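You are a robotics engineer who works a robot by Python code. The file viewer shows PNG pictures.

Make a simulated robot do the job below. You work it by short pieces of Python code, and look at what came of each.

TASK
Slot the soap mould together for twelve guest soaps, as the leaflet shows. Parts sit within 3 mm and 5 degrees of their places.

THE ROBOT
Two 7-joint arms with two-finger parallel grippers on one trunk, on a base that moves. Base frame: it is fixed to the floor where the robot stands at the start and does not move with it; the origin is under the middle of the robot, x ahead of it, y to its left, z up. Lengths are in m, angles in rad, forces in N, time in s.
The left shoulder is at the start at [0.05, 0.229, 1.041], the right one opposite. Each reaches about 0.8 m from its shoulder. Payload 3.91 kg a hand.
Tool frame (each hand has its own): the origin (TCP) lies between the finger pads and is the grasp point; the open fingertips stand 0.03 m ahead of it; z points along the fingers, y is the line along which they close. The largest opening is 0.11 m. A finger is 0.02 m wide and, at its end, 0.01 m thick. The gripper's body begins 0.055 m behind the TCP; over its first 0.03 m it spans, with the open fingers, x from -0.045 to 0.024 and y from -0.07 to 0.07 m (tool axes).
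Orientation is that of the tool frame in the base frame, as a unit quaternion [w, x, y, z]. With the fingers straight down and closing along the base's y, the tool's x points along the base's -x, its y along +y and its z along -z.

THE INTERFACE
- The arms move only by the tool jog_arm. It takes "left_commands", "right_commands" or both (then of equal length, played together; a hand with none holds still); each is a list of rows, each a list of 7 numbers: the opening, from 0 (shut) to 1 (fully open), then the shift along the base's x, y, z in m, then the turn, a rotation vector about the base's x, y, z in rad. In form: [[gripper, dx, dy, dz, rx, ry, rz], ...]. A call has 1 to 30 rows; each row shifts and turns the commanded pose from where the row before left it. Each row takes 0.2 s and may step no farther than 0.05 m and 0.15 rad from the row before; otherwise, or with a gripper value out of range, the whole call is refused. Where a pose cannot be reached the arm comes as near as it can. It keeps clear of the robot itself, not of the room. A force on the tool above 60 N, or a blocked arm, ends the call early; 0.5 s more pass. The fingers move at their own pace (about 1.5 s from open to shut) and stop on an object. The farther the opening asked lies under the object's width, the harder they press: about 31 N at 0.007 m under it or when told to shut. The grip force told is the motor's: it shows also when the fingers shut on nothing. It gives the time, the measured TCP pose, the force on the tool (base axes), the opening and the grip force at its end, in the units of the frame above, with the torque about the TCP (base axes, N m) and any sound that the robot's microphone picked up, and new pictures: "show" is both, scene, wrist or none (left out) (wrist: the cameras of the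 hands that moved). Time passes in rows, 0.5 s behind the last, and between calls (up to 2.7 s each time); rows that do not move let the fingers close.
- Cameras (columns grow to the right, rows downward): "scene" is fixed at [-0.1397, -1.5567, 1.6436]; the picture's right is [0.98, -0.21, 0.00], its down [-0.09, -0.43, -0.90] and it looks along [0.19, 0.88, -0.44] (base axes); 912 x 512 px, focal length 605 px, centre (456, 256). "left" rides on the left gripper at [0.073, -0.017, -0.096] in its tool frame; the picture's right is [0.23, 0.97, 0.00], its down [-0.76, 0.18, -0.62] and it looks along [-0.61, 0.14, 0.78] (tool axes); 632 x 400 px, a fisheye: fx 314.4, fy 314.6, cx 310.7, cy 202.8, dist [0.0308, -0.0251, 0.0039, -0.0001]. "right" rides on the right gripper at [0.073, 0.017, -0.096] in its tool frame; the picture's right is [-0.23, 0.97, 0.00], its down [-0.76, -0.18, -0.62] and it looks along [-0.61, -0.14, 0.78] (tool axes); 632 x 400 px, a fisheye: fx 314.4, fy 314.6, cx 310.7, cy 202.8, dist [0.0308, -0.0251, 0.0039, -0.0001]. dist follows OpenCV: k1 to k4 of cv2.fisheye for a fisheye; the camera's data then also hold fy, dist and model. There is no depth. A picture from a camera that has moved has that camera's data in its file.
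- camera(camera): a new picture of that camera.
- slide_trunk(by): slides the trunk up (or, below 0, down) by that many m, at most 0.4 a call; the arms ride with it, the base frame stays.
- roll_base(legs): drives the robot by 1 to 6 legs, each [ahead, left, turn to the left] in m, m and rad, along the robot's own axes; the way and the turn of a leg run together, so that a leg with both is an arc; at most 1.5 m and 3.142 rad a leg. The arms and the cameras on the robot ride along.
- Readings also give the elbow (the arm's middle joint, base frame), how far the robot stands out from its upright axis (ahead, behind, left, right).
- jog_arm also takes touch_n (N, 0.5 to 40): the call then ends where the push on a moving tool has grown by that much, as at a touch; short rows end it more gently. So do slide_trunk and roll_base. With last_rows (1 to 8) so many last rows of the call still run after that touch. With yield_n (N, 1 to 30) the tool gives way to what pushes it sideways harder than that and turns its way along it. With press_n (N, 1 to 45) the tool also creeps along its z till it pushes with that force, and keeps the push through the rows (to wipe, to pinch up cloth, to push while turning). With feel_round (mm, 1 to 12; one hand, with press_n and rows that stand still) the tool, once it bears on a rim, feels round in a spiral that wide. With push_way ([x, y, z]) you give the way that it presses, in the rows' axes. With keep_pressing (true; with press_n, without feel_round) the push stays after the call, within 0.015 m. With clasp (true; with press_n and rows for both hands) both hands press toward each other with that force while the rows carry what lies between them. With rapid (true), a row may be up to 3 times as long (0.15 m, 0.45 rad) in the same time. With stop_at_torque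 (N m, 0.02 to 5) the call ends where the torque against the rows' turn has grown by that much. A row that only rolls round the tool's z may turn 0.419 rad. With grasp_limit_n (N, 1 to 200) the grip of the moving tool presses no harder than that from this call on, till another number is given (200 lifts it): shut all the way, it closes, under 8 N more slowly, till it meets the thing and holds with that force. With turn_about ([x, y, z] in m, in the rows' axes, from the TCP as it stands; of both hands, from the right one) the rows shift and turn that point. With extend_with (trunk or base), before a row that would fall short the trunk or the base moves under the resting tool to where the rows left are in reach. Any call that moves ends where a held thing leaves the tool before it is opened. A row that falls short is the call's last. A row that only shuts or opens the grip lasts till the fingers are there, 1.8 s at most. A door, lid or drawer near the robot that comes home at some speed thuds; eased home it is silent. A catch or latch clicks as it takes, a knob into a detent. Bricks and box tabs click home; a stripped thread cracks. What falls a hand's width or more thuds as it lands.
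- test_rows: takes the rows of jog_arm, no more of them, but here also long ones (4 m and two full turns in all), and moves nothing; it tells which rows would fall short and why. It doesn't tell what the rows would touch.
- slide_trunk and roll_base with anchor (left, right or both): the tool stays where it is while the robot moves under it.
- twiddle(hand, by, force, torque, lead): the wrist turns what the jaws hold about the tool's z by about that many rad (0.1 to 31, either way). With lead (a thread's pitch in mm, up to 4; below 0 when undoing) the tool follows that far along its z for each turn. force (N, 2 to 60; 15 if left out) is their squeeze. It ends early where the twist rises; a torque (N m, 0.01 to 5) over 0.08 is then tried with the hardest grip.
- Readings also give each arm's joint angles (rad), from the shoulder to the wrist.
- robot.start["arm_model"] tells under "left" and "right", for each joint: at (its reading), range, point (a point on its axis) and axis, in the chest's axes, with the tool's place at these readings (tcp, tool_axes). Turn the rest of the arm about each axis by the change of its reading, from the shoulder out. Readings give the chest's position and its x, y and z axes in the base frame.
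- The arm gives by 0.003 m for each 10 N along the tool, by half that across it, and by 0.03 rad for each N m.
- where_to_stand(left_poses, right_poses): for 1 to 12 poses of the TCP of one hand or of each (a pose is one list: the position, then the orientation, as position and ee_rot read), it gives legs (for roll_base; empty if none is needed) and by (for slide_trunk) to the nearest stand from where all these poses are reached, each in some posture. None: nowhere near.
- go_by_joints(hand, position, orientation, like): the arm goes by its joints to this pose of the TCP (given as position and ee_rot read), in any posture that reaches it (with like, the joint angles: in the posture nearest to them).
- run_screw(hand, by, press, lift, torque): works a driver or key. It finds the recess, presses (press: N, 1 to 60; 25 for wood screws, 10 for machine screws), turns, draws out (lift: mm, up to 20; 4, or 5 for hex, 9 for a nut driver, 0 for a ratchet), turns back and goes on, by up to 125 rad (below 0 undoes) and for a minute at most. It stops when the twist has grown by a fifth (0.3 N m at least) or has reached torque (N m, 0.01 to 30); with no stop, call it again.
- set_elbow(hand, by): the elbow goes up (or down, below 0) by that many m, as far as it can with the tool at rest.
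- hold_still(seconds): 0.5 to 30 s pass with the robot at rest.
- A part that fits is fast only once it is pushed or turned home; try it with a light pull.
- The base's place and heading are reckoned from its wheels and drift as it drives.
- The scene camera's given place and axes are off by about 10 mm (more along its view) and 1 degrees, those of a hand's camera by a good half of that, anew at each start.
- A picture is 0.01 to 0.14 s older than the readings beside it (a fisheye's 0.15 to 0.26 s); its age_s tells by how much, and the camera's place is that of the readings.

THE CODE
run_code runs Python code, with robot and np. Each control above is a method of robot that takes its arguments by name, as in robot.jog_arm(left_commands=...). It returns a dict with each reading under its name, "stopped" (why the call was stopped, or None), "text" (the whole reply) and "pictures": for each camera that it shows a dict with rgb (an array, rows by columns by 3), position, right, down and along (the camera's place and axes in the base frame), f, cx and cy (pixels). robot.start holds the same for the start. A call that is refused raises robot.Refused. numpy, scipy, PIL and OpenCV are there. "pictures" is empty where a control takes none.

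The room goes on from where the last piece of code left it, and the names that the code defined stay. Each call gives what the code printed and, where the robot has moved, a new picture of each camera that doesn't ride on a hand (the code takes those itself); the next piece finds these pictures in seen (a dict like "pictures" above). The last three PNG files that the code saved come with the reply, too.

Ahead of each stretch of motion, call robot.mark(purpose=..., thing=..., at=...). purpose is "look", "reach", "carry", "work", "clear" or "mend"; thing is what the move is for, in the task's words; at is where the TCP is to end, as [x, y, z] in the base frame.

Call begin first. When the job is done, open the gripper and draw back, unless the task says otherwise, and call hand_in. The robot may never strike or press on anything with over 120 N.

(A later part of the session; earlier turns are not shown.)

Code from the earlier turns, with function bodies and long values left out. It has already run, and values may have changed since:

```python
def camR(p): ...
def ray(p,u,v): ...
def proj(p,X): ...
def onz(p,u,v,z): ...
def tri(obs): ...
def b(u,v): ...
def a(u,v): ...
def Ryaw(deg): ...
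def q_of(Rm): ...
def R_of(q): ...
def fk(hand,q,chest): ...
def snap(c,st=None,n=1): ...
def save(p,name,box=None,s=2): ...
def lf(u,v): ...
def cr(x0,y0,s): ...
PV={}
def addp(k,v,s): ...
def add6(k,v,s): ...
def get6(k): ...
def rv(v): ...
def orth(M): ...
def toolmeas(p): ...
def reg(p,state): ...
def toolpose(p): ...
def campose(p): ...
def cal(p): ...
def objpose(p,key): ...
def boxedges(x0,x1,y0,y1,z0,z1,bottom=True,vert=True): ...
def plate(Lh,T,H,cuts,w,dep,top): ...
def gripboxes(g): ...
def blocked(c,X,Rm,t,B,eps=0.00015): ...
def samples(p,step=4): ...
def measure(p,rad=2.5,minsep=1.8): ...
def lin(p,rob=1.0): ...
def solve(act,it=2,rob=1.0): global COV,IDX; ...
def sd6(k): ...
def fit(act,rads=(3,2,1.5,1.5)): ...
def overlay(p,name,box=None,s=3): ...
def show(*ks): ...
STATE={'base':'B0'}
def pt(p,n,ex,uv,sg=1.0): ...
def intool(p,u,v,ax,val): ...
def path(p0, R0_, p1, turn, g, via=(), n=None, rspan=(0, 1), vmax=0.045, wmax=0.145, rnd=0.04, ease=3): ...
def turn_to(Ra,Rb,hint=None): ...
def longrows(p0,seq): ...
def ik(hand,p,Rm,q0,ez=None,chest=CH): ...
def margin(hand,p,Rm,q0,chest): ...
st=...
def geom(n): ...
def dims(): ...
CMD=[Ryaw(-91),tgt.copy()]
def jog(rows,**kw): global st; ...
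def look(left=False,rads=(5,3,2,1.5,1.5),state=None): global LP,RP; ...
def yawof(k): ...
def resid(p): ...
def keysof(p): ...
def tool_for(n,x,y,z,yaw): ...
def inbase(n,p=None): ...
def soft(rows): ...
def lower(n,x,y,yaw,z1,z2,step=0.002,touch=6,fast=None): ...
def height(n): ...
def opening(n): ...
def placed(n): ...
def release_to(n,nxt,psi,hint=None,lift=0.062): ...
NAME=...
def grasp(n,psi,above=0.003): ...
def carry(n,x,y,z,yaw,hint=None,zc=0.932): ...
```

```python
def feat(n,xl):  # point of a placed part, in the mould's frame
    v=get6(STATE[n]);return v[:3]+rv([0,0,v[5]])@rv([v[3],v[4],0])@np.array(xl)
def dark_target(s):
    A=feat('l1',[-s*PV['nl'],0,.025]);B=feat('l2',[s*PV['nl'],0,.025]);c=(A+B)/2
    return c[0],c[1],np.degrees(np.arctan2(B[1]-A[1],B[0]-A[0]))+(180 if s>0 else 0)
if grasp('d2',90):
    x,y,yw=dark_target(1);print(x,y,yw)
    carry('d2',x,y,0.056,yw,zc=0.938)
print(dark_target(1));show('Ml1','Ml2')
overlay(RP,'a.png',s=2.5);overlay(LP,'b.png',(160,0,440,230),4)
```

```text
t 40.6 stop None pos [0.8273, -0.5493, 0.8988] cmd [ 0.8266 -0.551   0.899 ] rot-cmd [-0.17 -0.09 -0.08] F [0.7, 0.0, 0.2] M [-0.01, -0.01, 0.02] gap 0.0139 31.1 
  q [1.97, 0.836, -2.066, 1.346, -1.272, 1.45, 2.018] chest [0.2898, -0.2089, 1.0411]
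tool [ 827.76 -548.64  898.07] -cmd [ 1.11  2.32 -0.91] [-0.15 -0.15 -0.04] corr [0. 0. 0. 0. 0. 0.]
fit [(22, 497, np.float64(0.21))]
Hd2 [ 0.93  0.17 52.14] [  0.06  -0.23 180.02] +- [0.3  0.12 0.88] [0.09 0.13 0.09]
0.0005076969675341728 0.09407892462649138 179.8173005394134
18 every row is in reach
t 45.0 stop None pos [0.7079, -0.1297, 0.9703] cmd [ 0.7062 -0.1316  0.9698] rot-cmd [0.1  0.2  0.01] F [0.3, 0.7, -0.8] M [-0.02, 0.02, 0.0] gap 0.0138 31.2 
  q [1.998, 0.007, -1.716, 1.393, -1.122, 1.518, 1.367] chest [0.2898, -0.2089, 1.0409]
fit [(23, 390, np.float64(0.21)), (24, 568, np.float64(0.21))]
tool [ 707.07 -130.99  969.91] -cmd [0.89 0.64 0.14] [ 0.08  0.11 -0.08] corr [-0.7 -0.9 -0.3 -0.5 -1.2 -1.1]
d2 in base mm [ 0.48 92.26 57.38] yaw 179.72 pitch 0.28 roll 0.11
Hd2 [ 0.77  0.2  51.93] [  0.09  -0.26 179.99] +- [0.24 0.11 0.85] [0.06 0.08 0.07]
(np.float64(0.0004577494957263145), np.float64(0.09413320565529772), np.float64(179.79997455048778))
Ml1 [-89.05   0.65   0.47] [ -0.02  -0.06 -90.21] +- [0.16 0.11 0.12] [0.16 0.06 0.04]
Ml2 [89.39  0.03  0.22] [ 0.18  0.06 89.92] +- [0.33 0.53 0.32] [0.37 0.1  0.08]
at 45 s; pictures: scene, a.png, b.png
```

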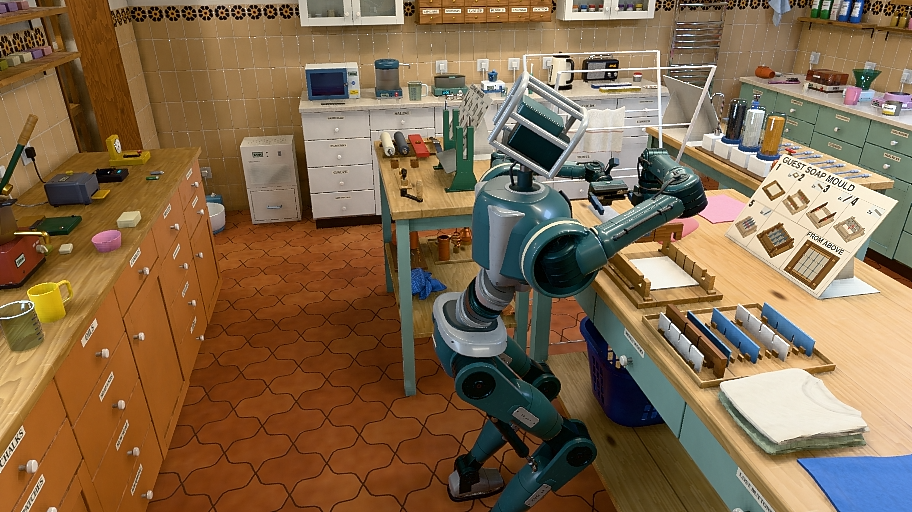

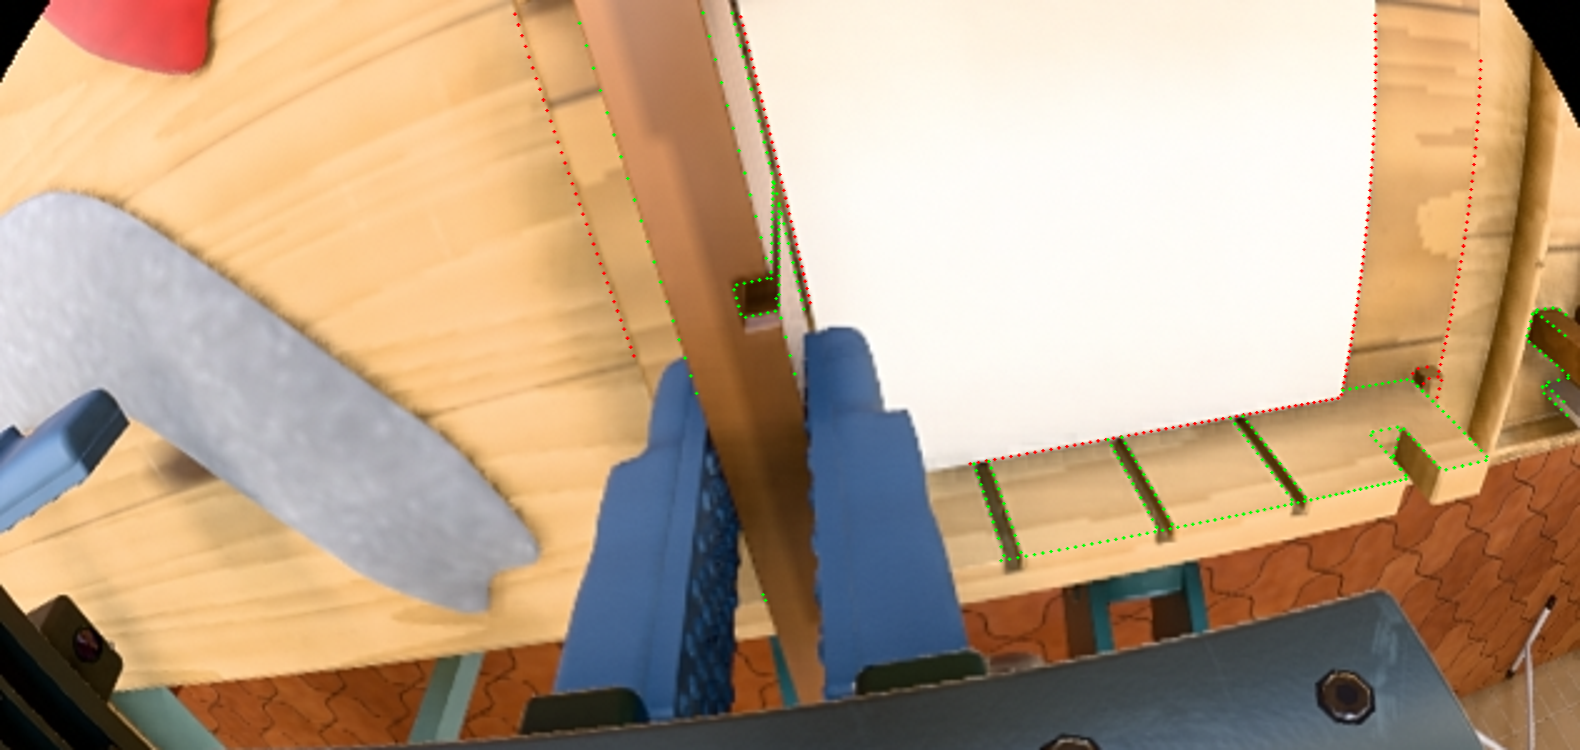

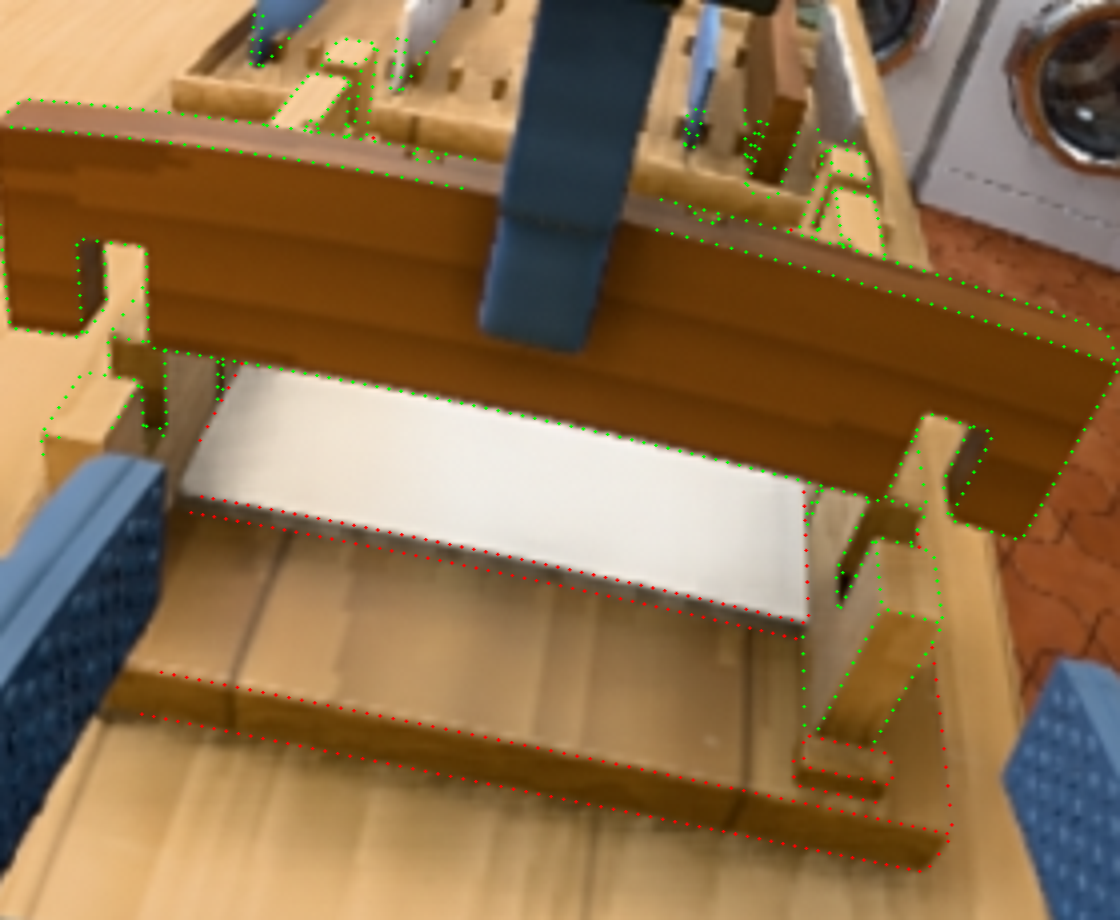

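```python
def lower(n,x,y,yaw,z1,z2,step=0.002,touch=6,fast=None,rest=2):
    Rt,t=toolpose(RP);Rg,tg=tool_for(n,x,y,z1,yaw)
    rows=[[0.0,*map(float,tg-t),*map(float,turn_to(Rt,Rg))]]
    z=z1
    while z>z2+1e-9:
        s=0.005 if fast and fast[0]>=z>=fast[1]+0.005 else step
        s=min(s,z-z2);rows.append([0.0,0,0,-s,0,0,0]);z-=s
    rows+=[[0.0,0,0,0,0,0,0]]*rest
    s=jog(rows,touch_n=touch)
    if s['stopped']: CMD[1]=np.array(s['right_position'])
    look(True);inbase(n)
    return s
lower('d2',*dark_target(1),0.053,0.030,step=0.005,touch=4,rest=0)
print(dark_target(1));show('Ml1','Ml2','Hd2')
overlay(LP,'b.png',(160,0,440,230),4)
```

```text
t 46.7 stop None pos [0.7087, -0.1283, 0.9428] cmd [ 0.7059 -0.1299  0.9424] rot-cmd [-0.01 -0.08  0.05] F [-0.3, -0.5, -0.9] M [-0.02, 0.02, -0.01] gap 0.0138 30.8 
  q [1.963, 0.003, -1.749, 1.424, -1.162, 1.466, 1.391] chest [0.2898, -0.2089, 1.0409]
fit [(25, 292, np.float64(0.21)), (26, 465, np.float64(0.21))]
tool [ 707.03 -129.2   943.03] -cmd [1.11 0.66 0.65] [-0.12 -0.12 -0.13] corr [-0.8 -0.6  0.9 -0.2 -0.8 -1.1]
d2 in base mm [ 0.71 93.8  30.71] yaw 179.74 pitch -0.24 roll 0.21
(np.float64(0.000490417477213255), np.float64(0.0941476212410349), np.float64(179.80470723632433))
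Ml1 [-89.05   0.61   0.52] [  0.02  -0.07 -90.2 ] +- [0.15 0.09 0.12] [0.15 0.06 0.04]
Ml2 [89.48  0.02  0.27] [ 0.17  0.04 89.9 ] +- [0.33 0.52 0.31] [0.36 0.1  0.08]
Hd2 [ 0.67  0.21 51.83] [  0.11  -0.26 179.97] +- [0.22 0.11 0.84] [0.05 0.07 0.06]
at 47 s; pictures: scene, b.png
```

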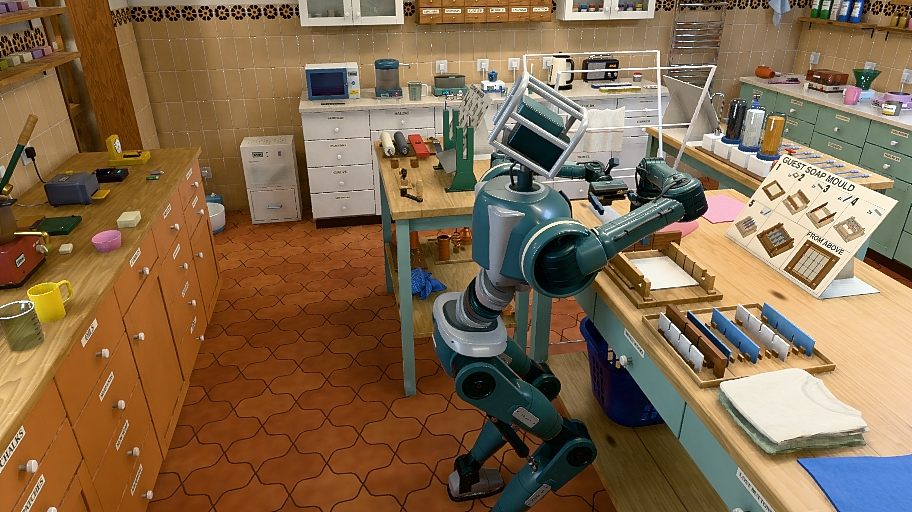

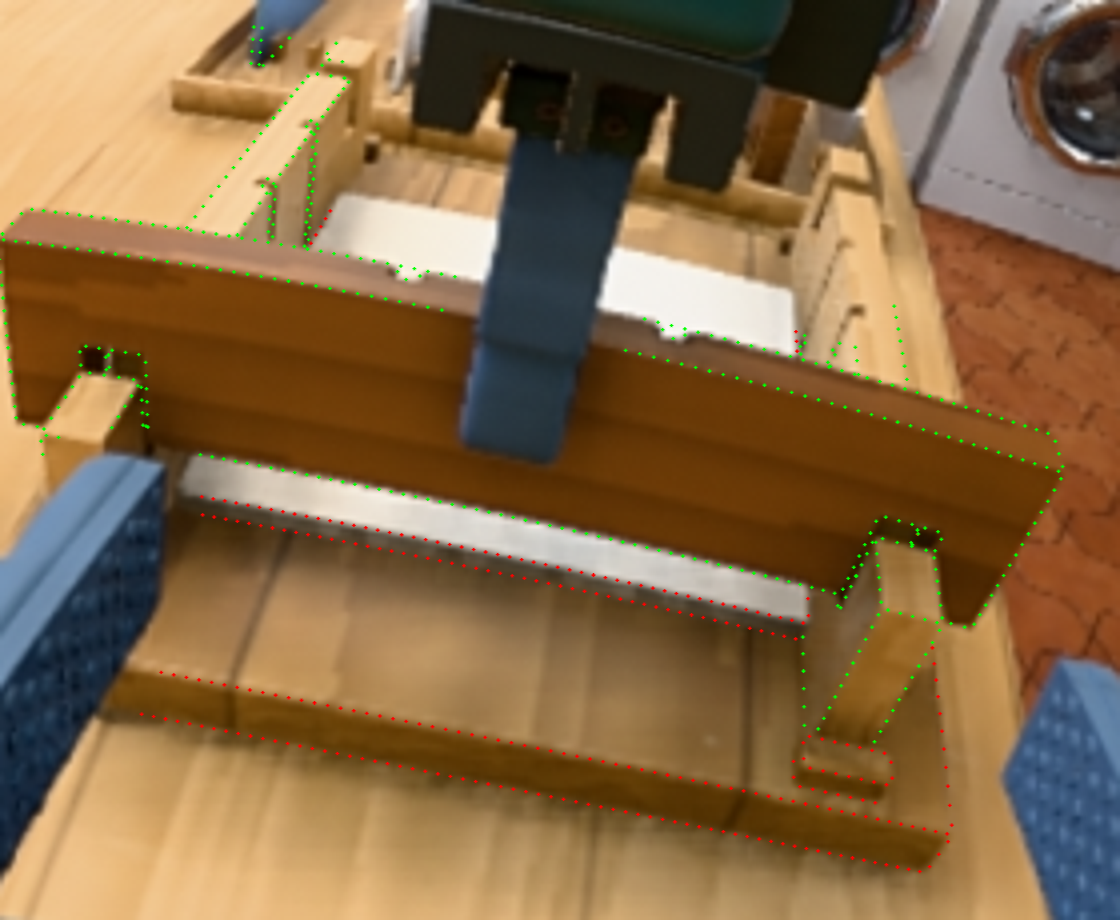

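```python
lower('d2',*dark_target(1),0.028,-0.0018,touch=8,fast=(0.0205,0.008))
show('Ml1','Ml2','Hd2')
overlay(LP,'b.png',(160,0,440,230),4)
```

```text
t 49.9 stop None pos [0.7071, -0.1297, 0.913] cmd [ 0.7059 -0.1297  0.9099] rot-cmd [ 0.34 -0.1  -0.13] F [-0.1, -1.0, 7.6] M [-0.08, -0.06, 0.03] gap 0.0138 31.0 
  q [1.916, 0.009, -1.782, 1.456, -1.203, 1.407, 1.407] chest [0.2894, -0.209, 1.041]
fit [(27, 130, np.float64(0.21)), (28, 350, np.float64(0.21))]
tool [ 706.57 -129.44  913.51] -cmd [0.65 0.26 3.63] [ 0.29 -0.1  -0.17] corr [ 0.3  0.6  0.2  0.3 -0.5 -0.3]
d2 in base mm [ 0.11 94.25  1.22] yaw 179.74 pitch 0.03 roll -0.42
Ml1 [-89.04   0.61   0.53] [  0.03  -0.06 -90.19] +- [0.15 0.09 0.12] [0.15 0.06 0.04]
Ml2 [89.46 -0.01  0.28] [ 0.12  0.04 89.91] +- [0.33 0.52 0.31] [0.35 0.1  0.07]
Hd2 [ 0.73  0.2  51.85] [  0.1   -0.25 179.96] +- [0.21 0.11 0.84] [0.05 0.06 0.06]
at 50 s; pictures: scene, b.png
```

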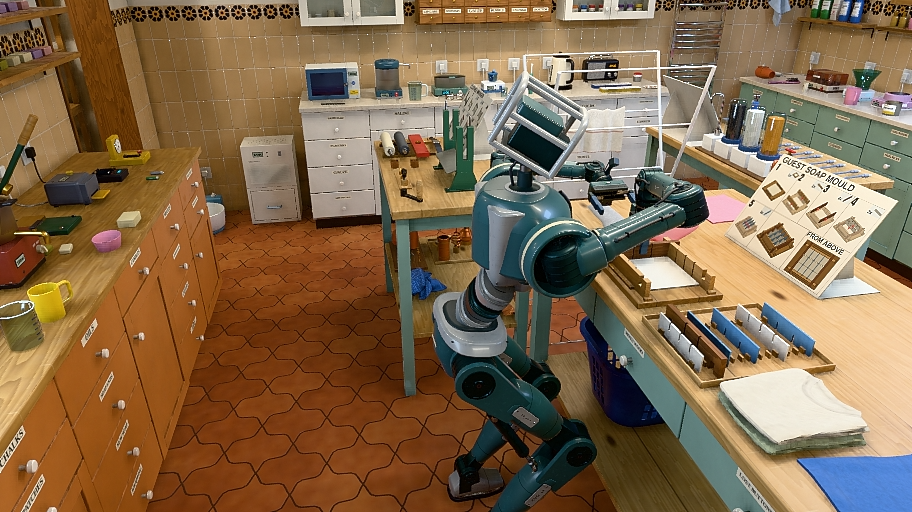

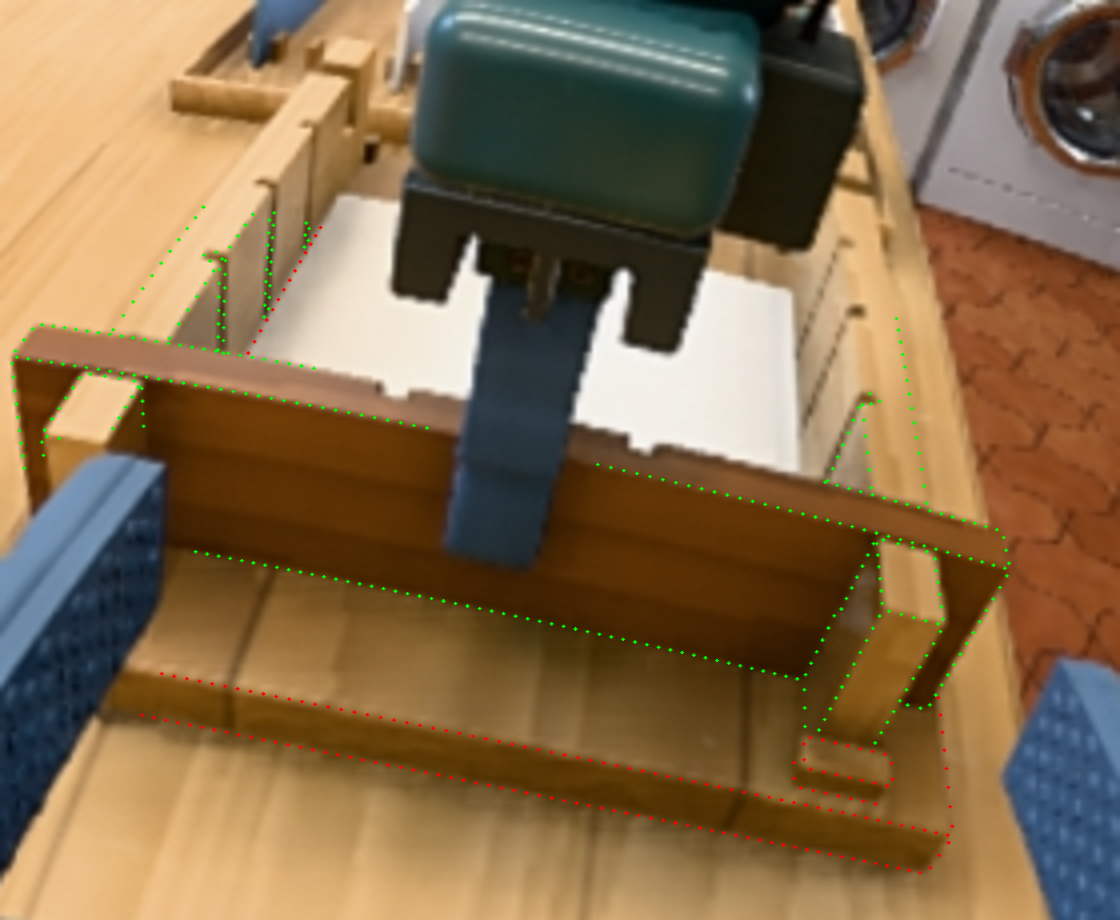

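```python
release_to('d2','d1',-90,lift=0.064)
Rt,t=look(True);show('Td1','Ml1','Ml2','Md2','B0')
overlay(RP,'a.png',s=2.5);save(LP,'b.png',(160,0,440,230),4)
```

```text
t 51.6 stop None pos [0.7069, -0.1288, 0.9127] cmd [ 0.7059 -0.1297  0.9099] rot-cmd [ 0.11 -0.21 -0.36] F [0.2, -0.4, 0.1] M [0.02, -0.01, -0.02] gap 0.0255 0.2 
  q [1.915, 0.005, -1.782, 1.454, -1.203, 1.407, 1.408] chest [0.2898, -0.2088, 1.0409]
17 every row is in reach
t 55.5 stop None pos [0.6231, -0.545, 0.9363] cmd [ 0.623  -0.5473  0.9358] rot-cmd [-0.07 -0.04  0.13] F [-0.1, -0.5, -0.3] M [0.0, -0.01, -0.03] gap 0.0255 0.0 
  q [1.852, 1.422, -1.564, 2.192, -1.374, 1.775, -0.766] chest [0.2897, -0.2092, 1.0409]
fit [(29, 617, np.float64(0.21)), (30, 547, np.float64(0.21))]
tool [ 623.9  -547.08  934.99] -cmd [ 0.89  0.18 -0.86] [-0.03 -0.01  0.16] corr [ 0.5 -0.5 -0.8  0.7 -0.1  1.1]
Td1 [ 623.57 -546.91    0.  ] [ 0.    0.   89.04] +- [0.21 0.23 0.  ] [0.   0.   0.05]
Ml1 [-89.04   0.62   0.55] [  0.03  -0.05 -90.17] +- [0.14 0.09 0.11] [0.15 0.05 0.04]
Ml2 [89.42  0.    0.36] [ 0.11  0.05 89.9 ] +- [0.31 0.52 0.3 ] [0.32 0.09 0.07]
Md2 [ 0.1  94.08  1.03] [ -0.2    0.06 179.69] +- [0.18 0.3  0.26] [0.23 0.12 0.16]
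B0 [ 705.78 -223.38  860.45] [ 0.    0.   -0.98] +- [0.2  0.22 0.83] [0.   0.   0.05]
at 55 s; pictures: scene, a.png, b.png
```

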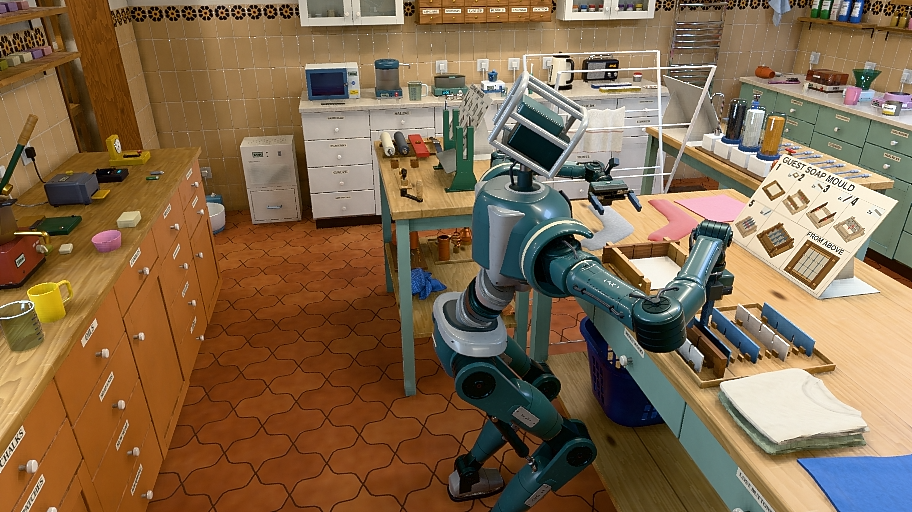

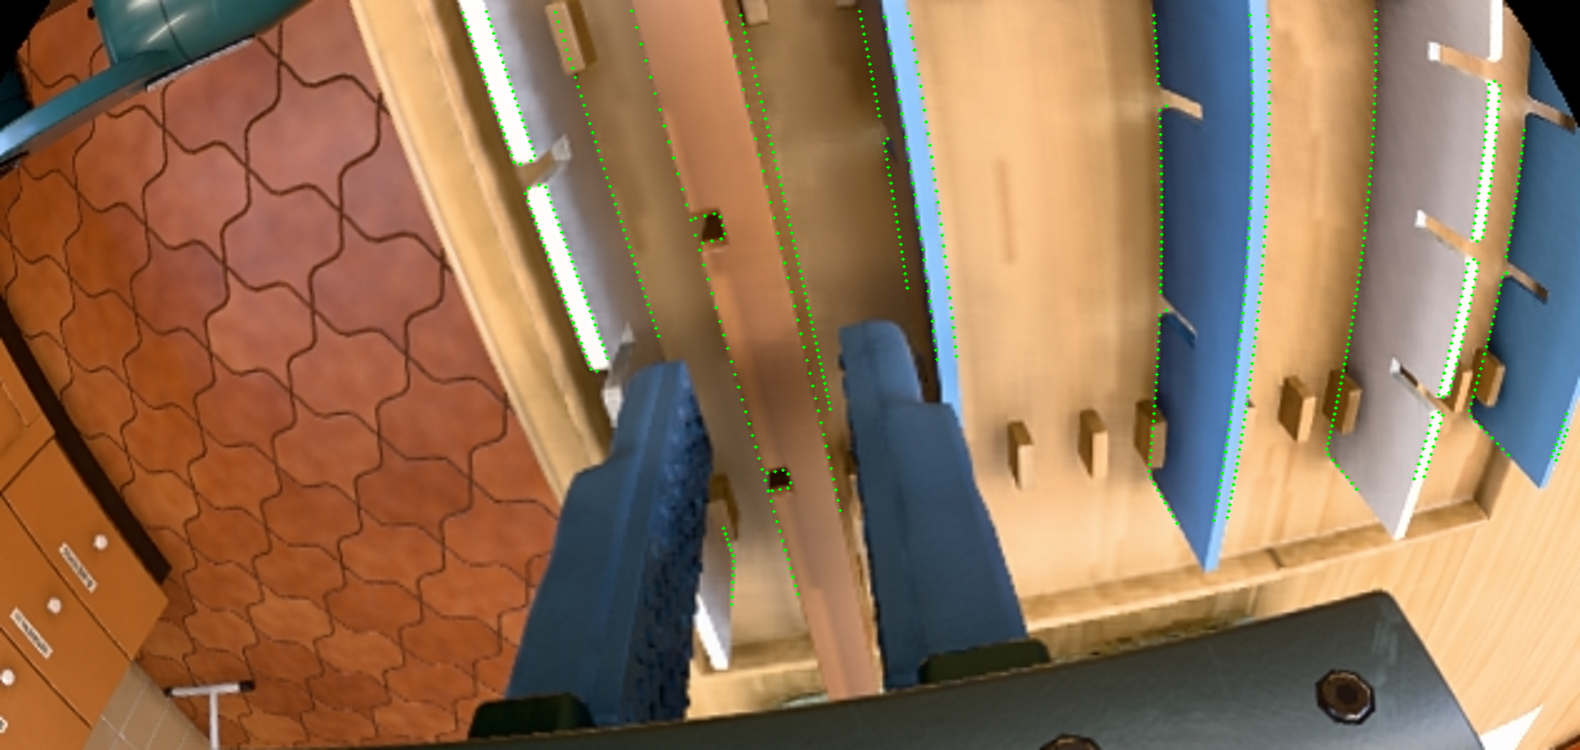

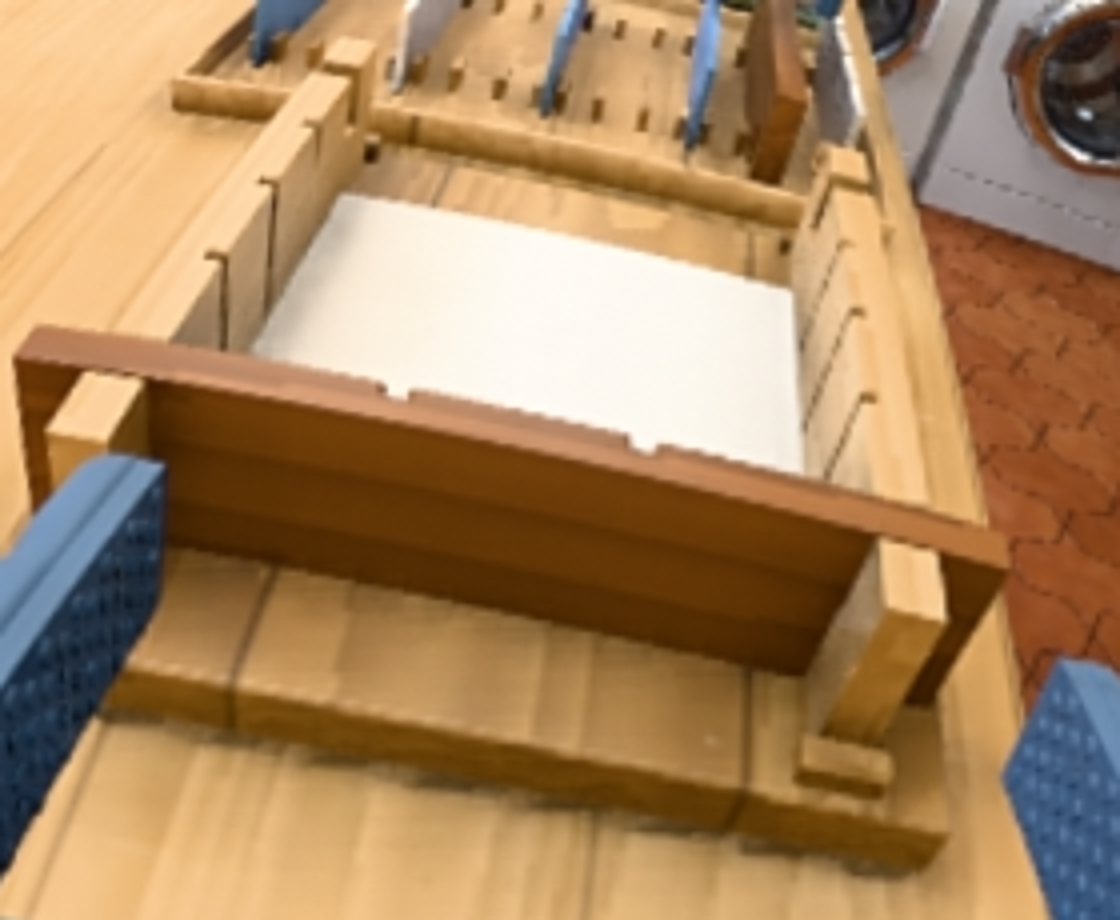

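```python
if grasp('d1',-90):
    x,y,yw=dark_target(-1);print(x,y,yw)
    carry('d1',x,y,0.056,yw,zc=0.938)
print(dark_target(-1));show('Ml1','Ml2','Md2')
overlay(RP,'a.png',s=2.5);overlay(LP,'b.png',(160,0,440,230),4)
```

```text
t 57.2 stop None pos [0.6234, -0.5456, 0.8983] cmd [ 0.6227 -0.5471  0.8994] rot-cmd [ 0.05  0.07 -0.02] F [0.5, -0.2, 0.3] M [-0.04, -0.04, 0.01] gap 0.0137 31.9 
  q [1.768, 1.443, -1.607, 2.22, -1.454, 1.684, -0.766] chest [0.2898, -0.2092, 1.0409]
tool [ 623.37 -546.29  898.06] -cmd [ 0.69  0.8  -1.31] [-0.02  0.1   0.02] corr [0. 0. 0. 0. 0. 0.]
fit [(31, 465, np.float64(0.21))]
Hd1 [-0.67 -0.01 52.99] [ 0.01 -0.02  0.01] +- [0.28 0.12 0.83] [0.09 0.12 0.09]
-1.3157473521020757e-05 -0.09342977552242972 -0.19533683399672835
16 every row is in reach
t 61.0 stop None pos [0.7065, -0.3171, 0.9701] cmd [ 0.7047 -0.3177  0.9708] rot-cmd [-0.1  -0.1   0.11] F [-0.3, 0.1, -1.0] M [-0.02, 0.0, -0.01] gap 0.0136 30.9 
  q [2.004, 0.59, -1.714, 1.833, -1.201, 1.58, 1.243] chest [0.2889, -0.2078, 1.0406]
fit [(32, 700, np.float64(0.21)), (33, 645, np.float64(0.21))]
tool [ 705.35 -317.6   971.  ] -cmd [0.63 0.07 0.19] [-0.06 -0.   -0.  ] corr [-0.1 -0.3  1.2  0.8  1.6 -1.6]
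d1 in base mm [  0.39 -94.28  57.68] yaw -0.24 pitch -0.01 roll -0.09
Hd1 [-0.76 -0.   52.9 ] [-0.01  0.04  0.04] +- [0.21 0.11 0.78] [0.08 0.09 0.07]
(np.float64(2.925984339739729e-05), np.float64(-0.09371703680585344), np.float64(-0.33768403968762684))
Ml1 [-89.03   0.59   0.49] [  0.06  -0.05 -90.15] +- [0.13 0.08 0.11] [0.14 0.05 0.04]
Ml2 [89.46 -0.47  0.15] [-0.09  0.07 89.96] +- [0.24 0.22 0.15] [0.28 0.08 0.05]
Md2 [ 0.14 94.03  0.97] [ -0.01   0.   179.62] +- [0.1  0.15 0.09] [0.15 0.06 0.07]
at 61 s; pictures: scene, a.png, b.png
```

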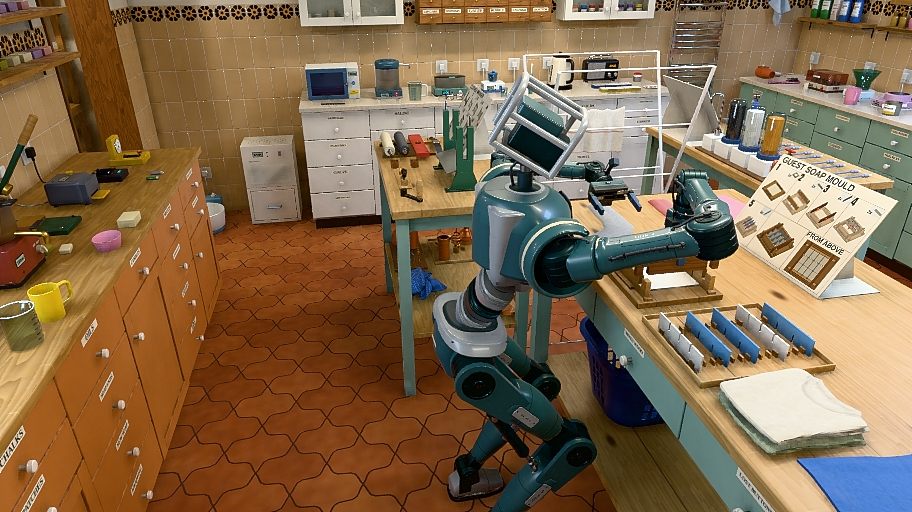

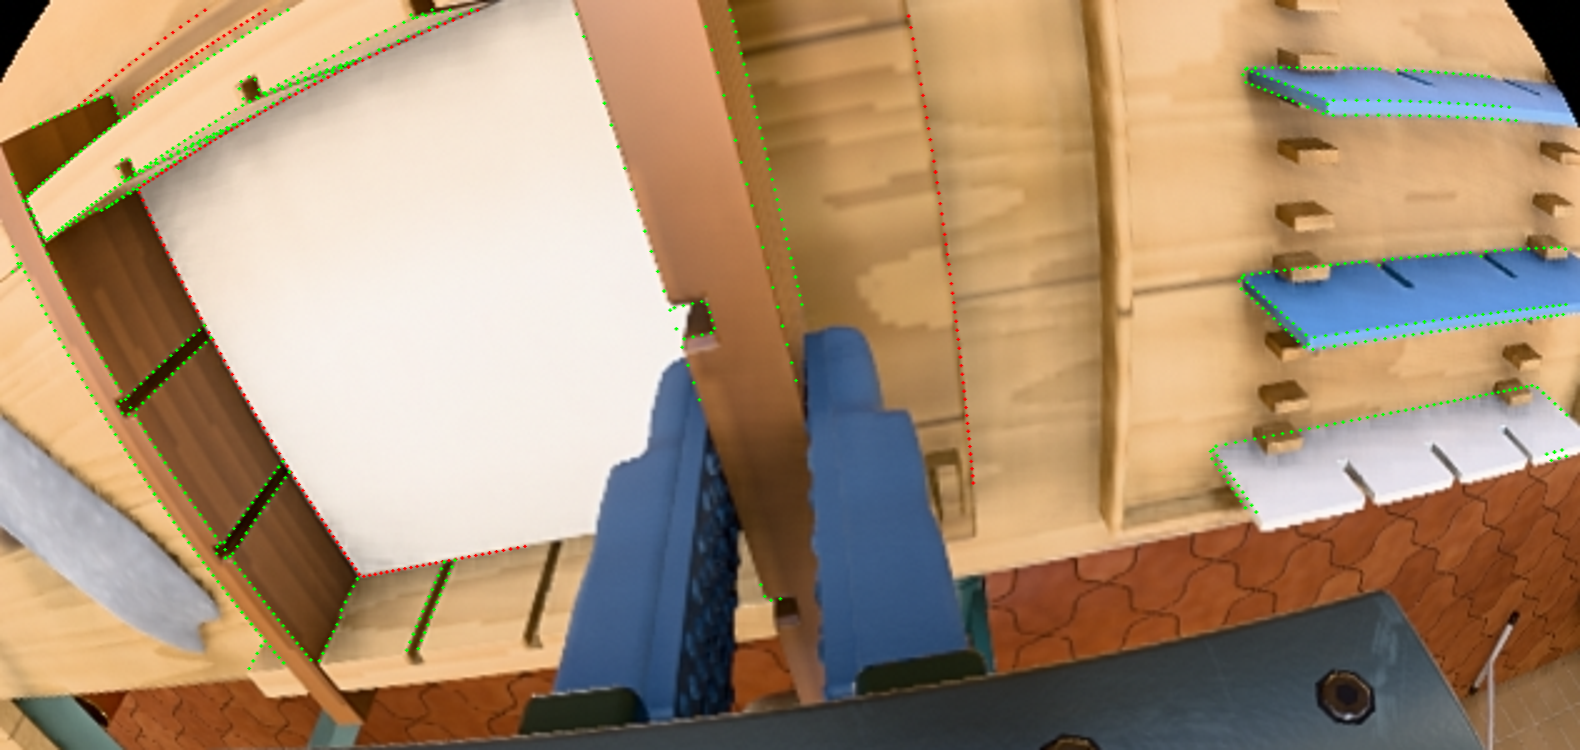

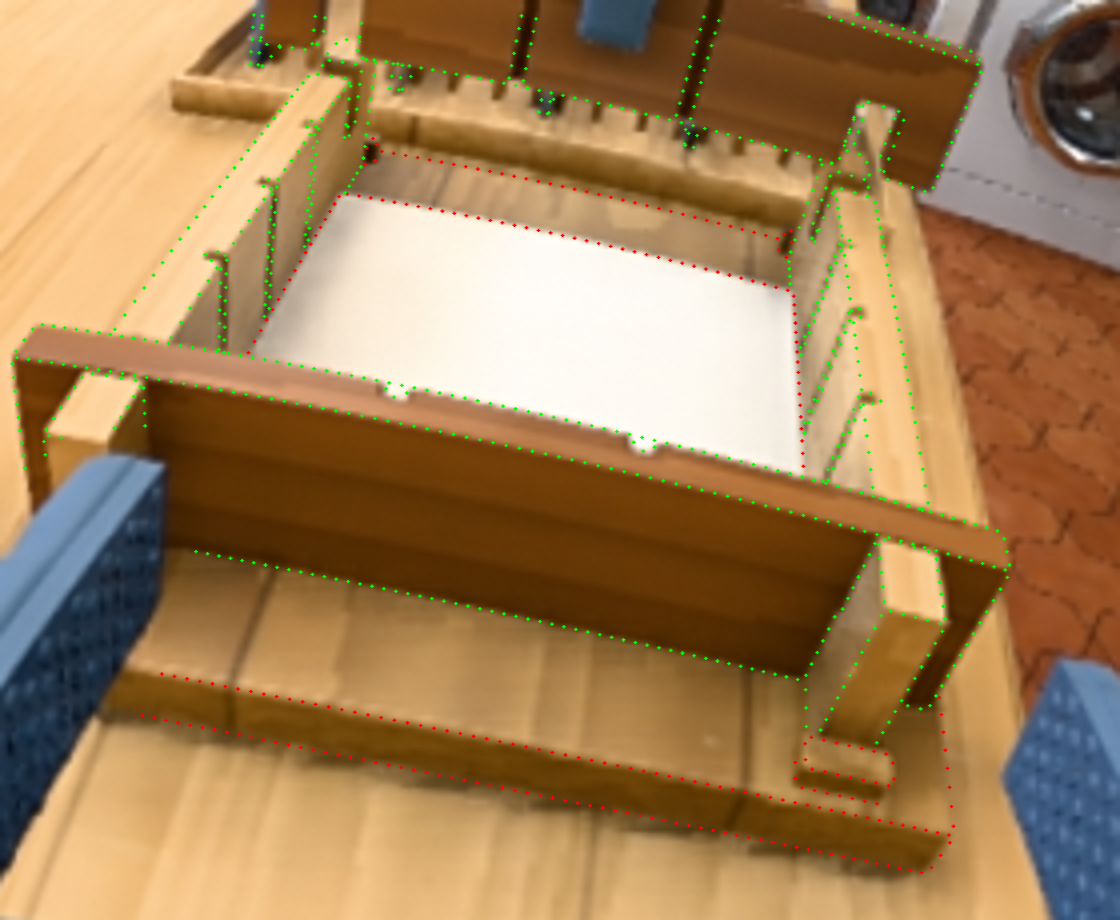

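```python
def lower(n,x,y,yaw,z1,z2,step=0.002,touch=6,fast=(),rest=2):
    Rt,t=toolpose(RP);Rg,tg=tool_for(n,x,y,z1,yaw)
    rows=[[0.0,*map(float,tg-t),*map(float,turn_to(Rt,Rg))]]
    z=z1
    while z>z2+1e-9:
        s=0.0048 if any(f[0]>=z>=f[1]+0.0048 for f in fast) else step
        s=min(s,z-z2);rows.append([0.0,0,0,-s,0,0,0]);z-=s
    rows+=[[0.0,0,0,0,0,0,0]]*rest
    s=jog(rows,touch_n=touch)
    if s['stopped']: CMD[1]=np.array(s['right_position'])
    look(True);inbase(n)
    return s
lower('d1',*dark_target(-1),0.053,-0.0012,touch=8,fast=[(0.06,0.028),(0.021,0.006)])
show('Ml1','Ml2','Hd1')
overlay(LP,'b.png',(160,0,440,230),4);overlay(RP,'a.png',s=2.5)
```

```text
t 64.9 stop None pos [0.705, -0.3185, 0.9127] cmd [ 0.7044 -0.3172  0.9119] rot-cmd [ 0.28  0.14 -0.02] F [-0.4, -0.3, 3.9] M [-0.08, 0.11, 0.21] gap 0.0136 30.7 
  q [1.906, 0.602, -1.77, 1.888, -1.309, 1.478, 1.274] chest [0.2886, -0.2078, 1.0407]
fit [(34, 443, np.float64(0.21)), (35, 579, np.float64(0.21))]
tool [ 705.57 -317.69  913.58] -cmd [ 1.21 -0.52  1.65] [0.13 0.05 0.02] corr [ 0.3  0.7  0.  -2.1 -1.7 -1.2]
d1 in base mm [  0.62 -94.07   0.28] yaw -0.3 pitch -0.03 roll 0.16
Ml1 [-89.04   0.59   0.49] [  0.03  -0.03 -90.14] +- [0.13 0.08 0.1 ] [0.14 0.05 0.04]
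Ml2 [89.23 -0.71  0.  ] [ 0.25  0.05 89.97] +- [0.15 0.16 0.12] [0.15 0.07 0.05]
Hd1 [-0.73  0.01 52.93] [-0.05  0.02  0.06] +- [0.19 0.1  0.77] [0.07 0.07 0.06]
at 65 s; pictures: scene, b.png, a.png
```

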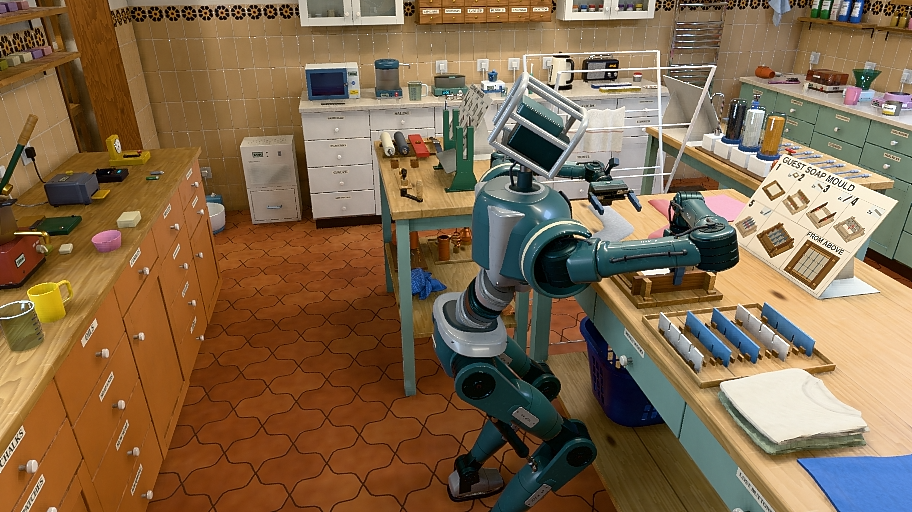

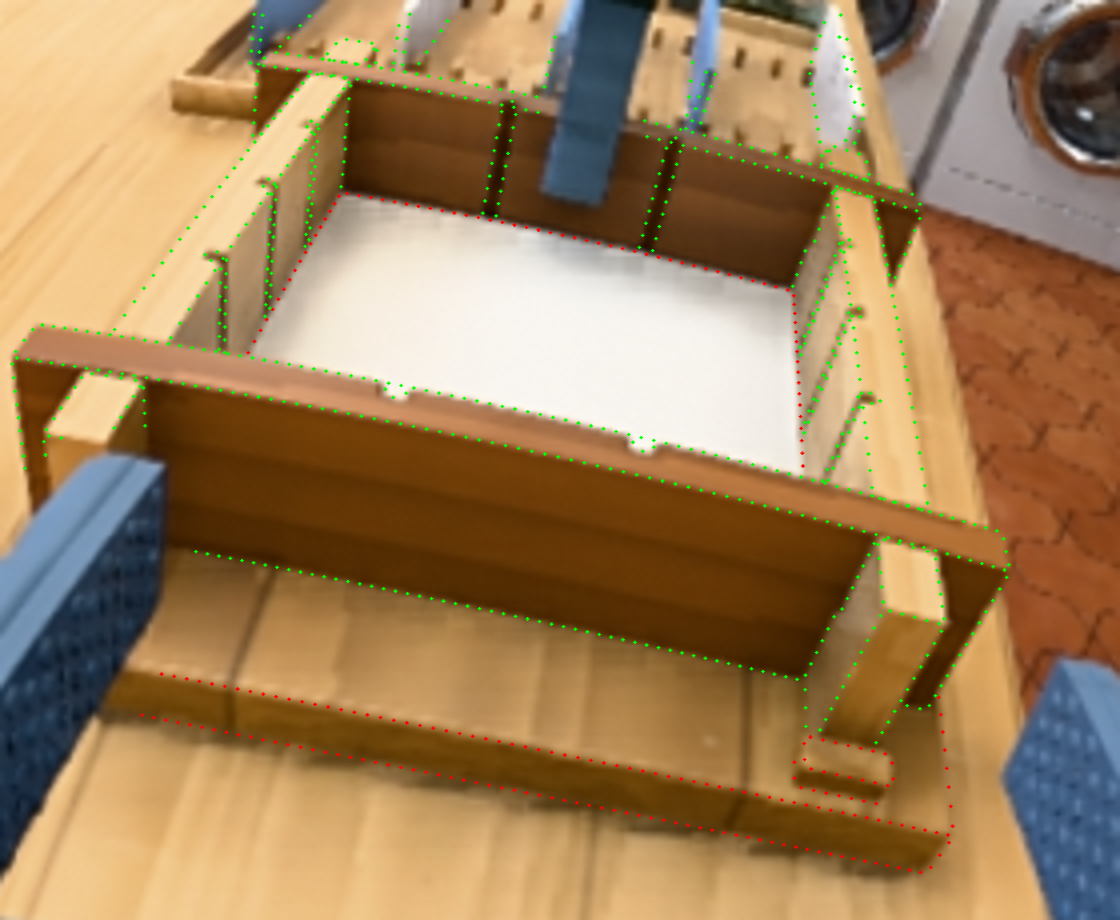

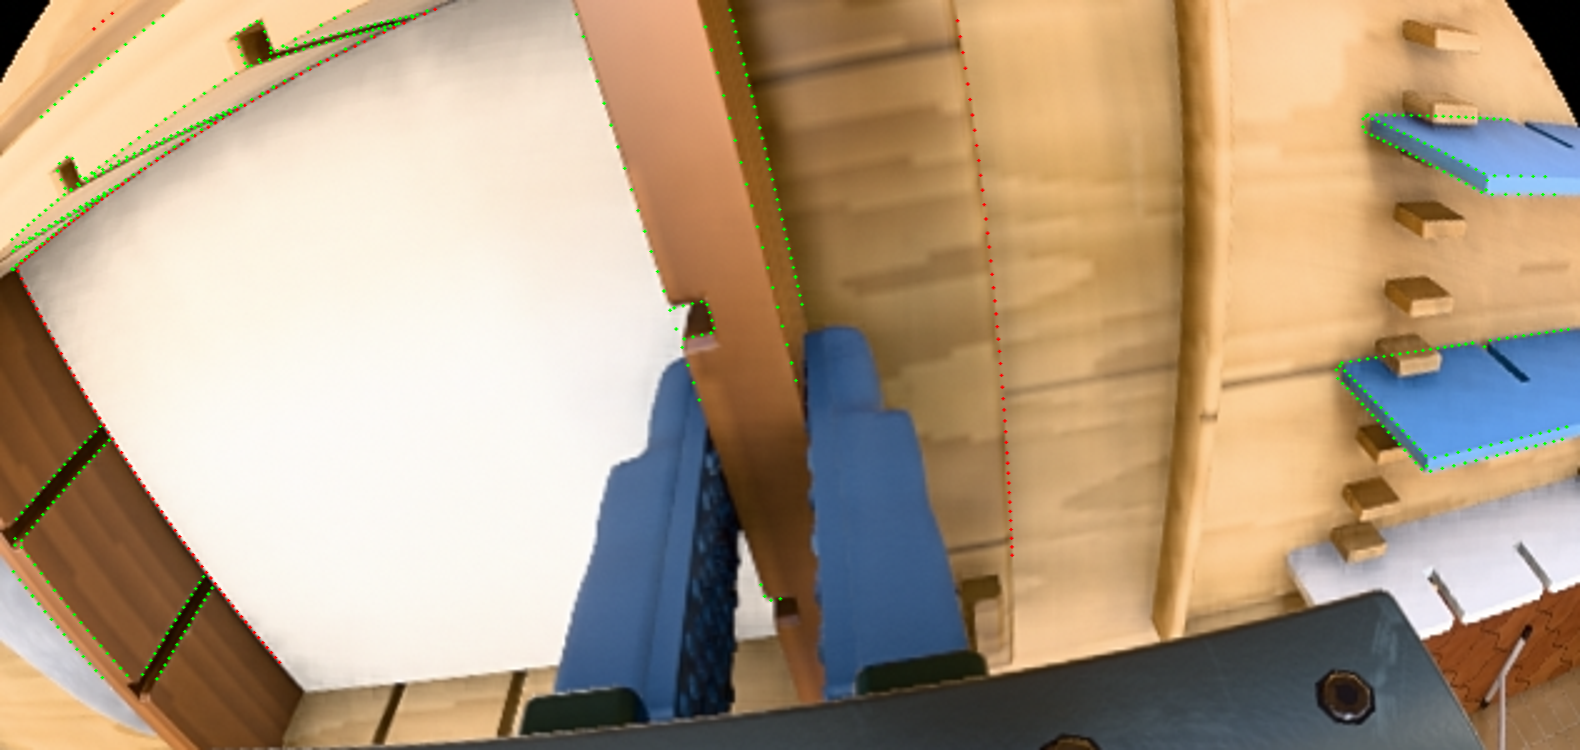

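```python
release_to('d1','w2',90,lift=0.06)
Rt,t=look(True);show('Tw2','Ml1','Ml2','Md2','Md1','B0')
overlay(RP,'a.png',s=2.5);save(LP,'b.png',(160,0,440,230),4)
```

```text
t 65.9 stop None pos [0.7049, -0.3184, 0.9127] cmd [ 0.7044 -0.3172  0.9119] rot-cmd [ 0.16  0.15 -0.02] F [0.6, -0.6, 0.8] M [0.02, -0.01, -0.01] gap 0.0254 0.0 
  q [1.908, 0.602, -1.768, 1.89, -1.307, 1.478, 1.274] chest [0.2888, -0.2078, 1.0406]
16 every row is in reach
t 69.5 stop None pos [0.7932, -0.5485, 0.9312] cmd [ 0.7923 -0.5489  0.932 ] rot-cmd [0.05 0.03 0.21] F [-0.4, 0.4, 0.6] M [0.05, -0.01, 0.03] gap 0.0144 0.0 
  q [1.977, 0.953, -1.909, 1.496, -1.337, 1.588, 2.094] chest [0.29, -0.2088, 1.0403]
fit [(36, 664, np.float64(0.21)), (37, 593, np.float64(0.21))]
tool [ 792.26 -548.94  932.52] -cmd [-0.04  0.01  0.55] [0.13 0.04 0.17] corr [-0.5  0.3  1.6  1.   0.  -0.8]
Tw2 [ 793.62 -549.53    0.  ] [ 0.03  0.   89.02] +- [0.19 0.2  0.  ] [0.07 0.   0.05]
Ml1 [-89.07   0.58   0.49] [  0.01  -0.02 -90.13] +- [0.13 0.08 0.1 ] [0.13 0.05 0.04]
Ml2 [89.26 -0.73  0.02] [ 0.23  0.05 89.97] +- [0.15 0.16 0.12] [0.15 0.07 0.05]
Md2 [ 0.1  94.01  0.94] [ -0.09  -0.01 179.62] +- [0.08 0.13 0.08] [0.12 0.05 0.06]
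Md1 [  0.48 -94.02   0.35] [-0.14  0.01 -0.31] +- [0.2  0.55 0.28] [0.47 0.12 0.24]
B0 [ 705.82 -223.4   860.32] [ 0.    0.   -0.98] +- [0.19 0.2  0.77] [0.   0.   0.04]
at 70 s; pictures: scene, a.png, b.png
```

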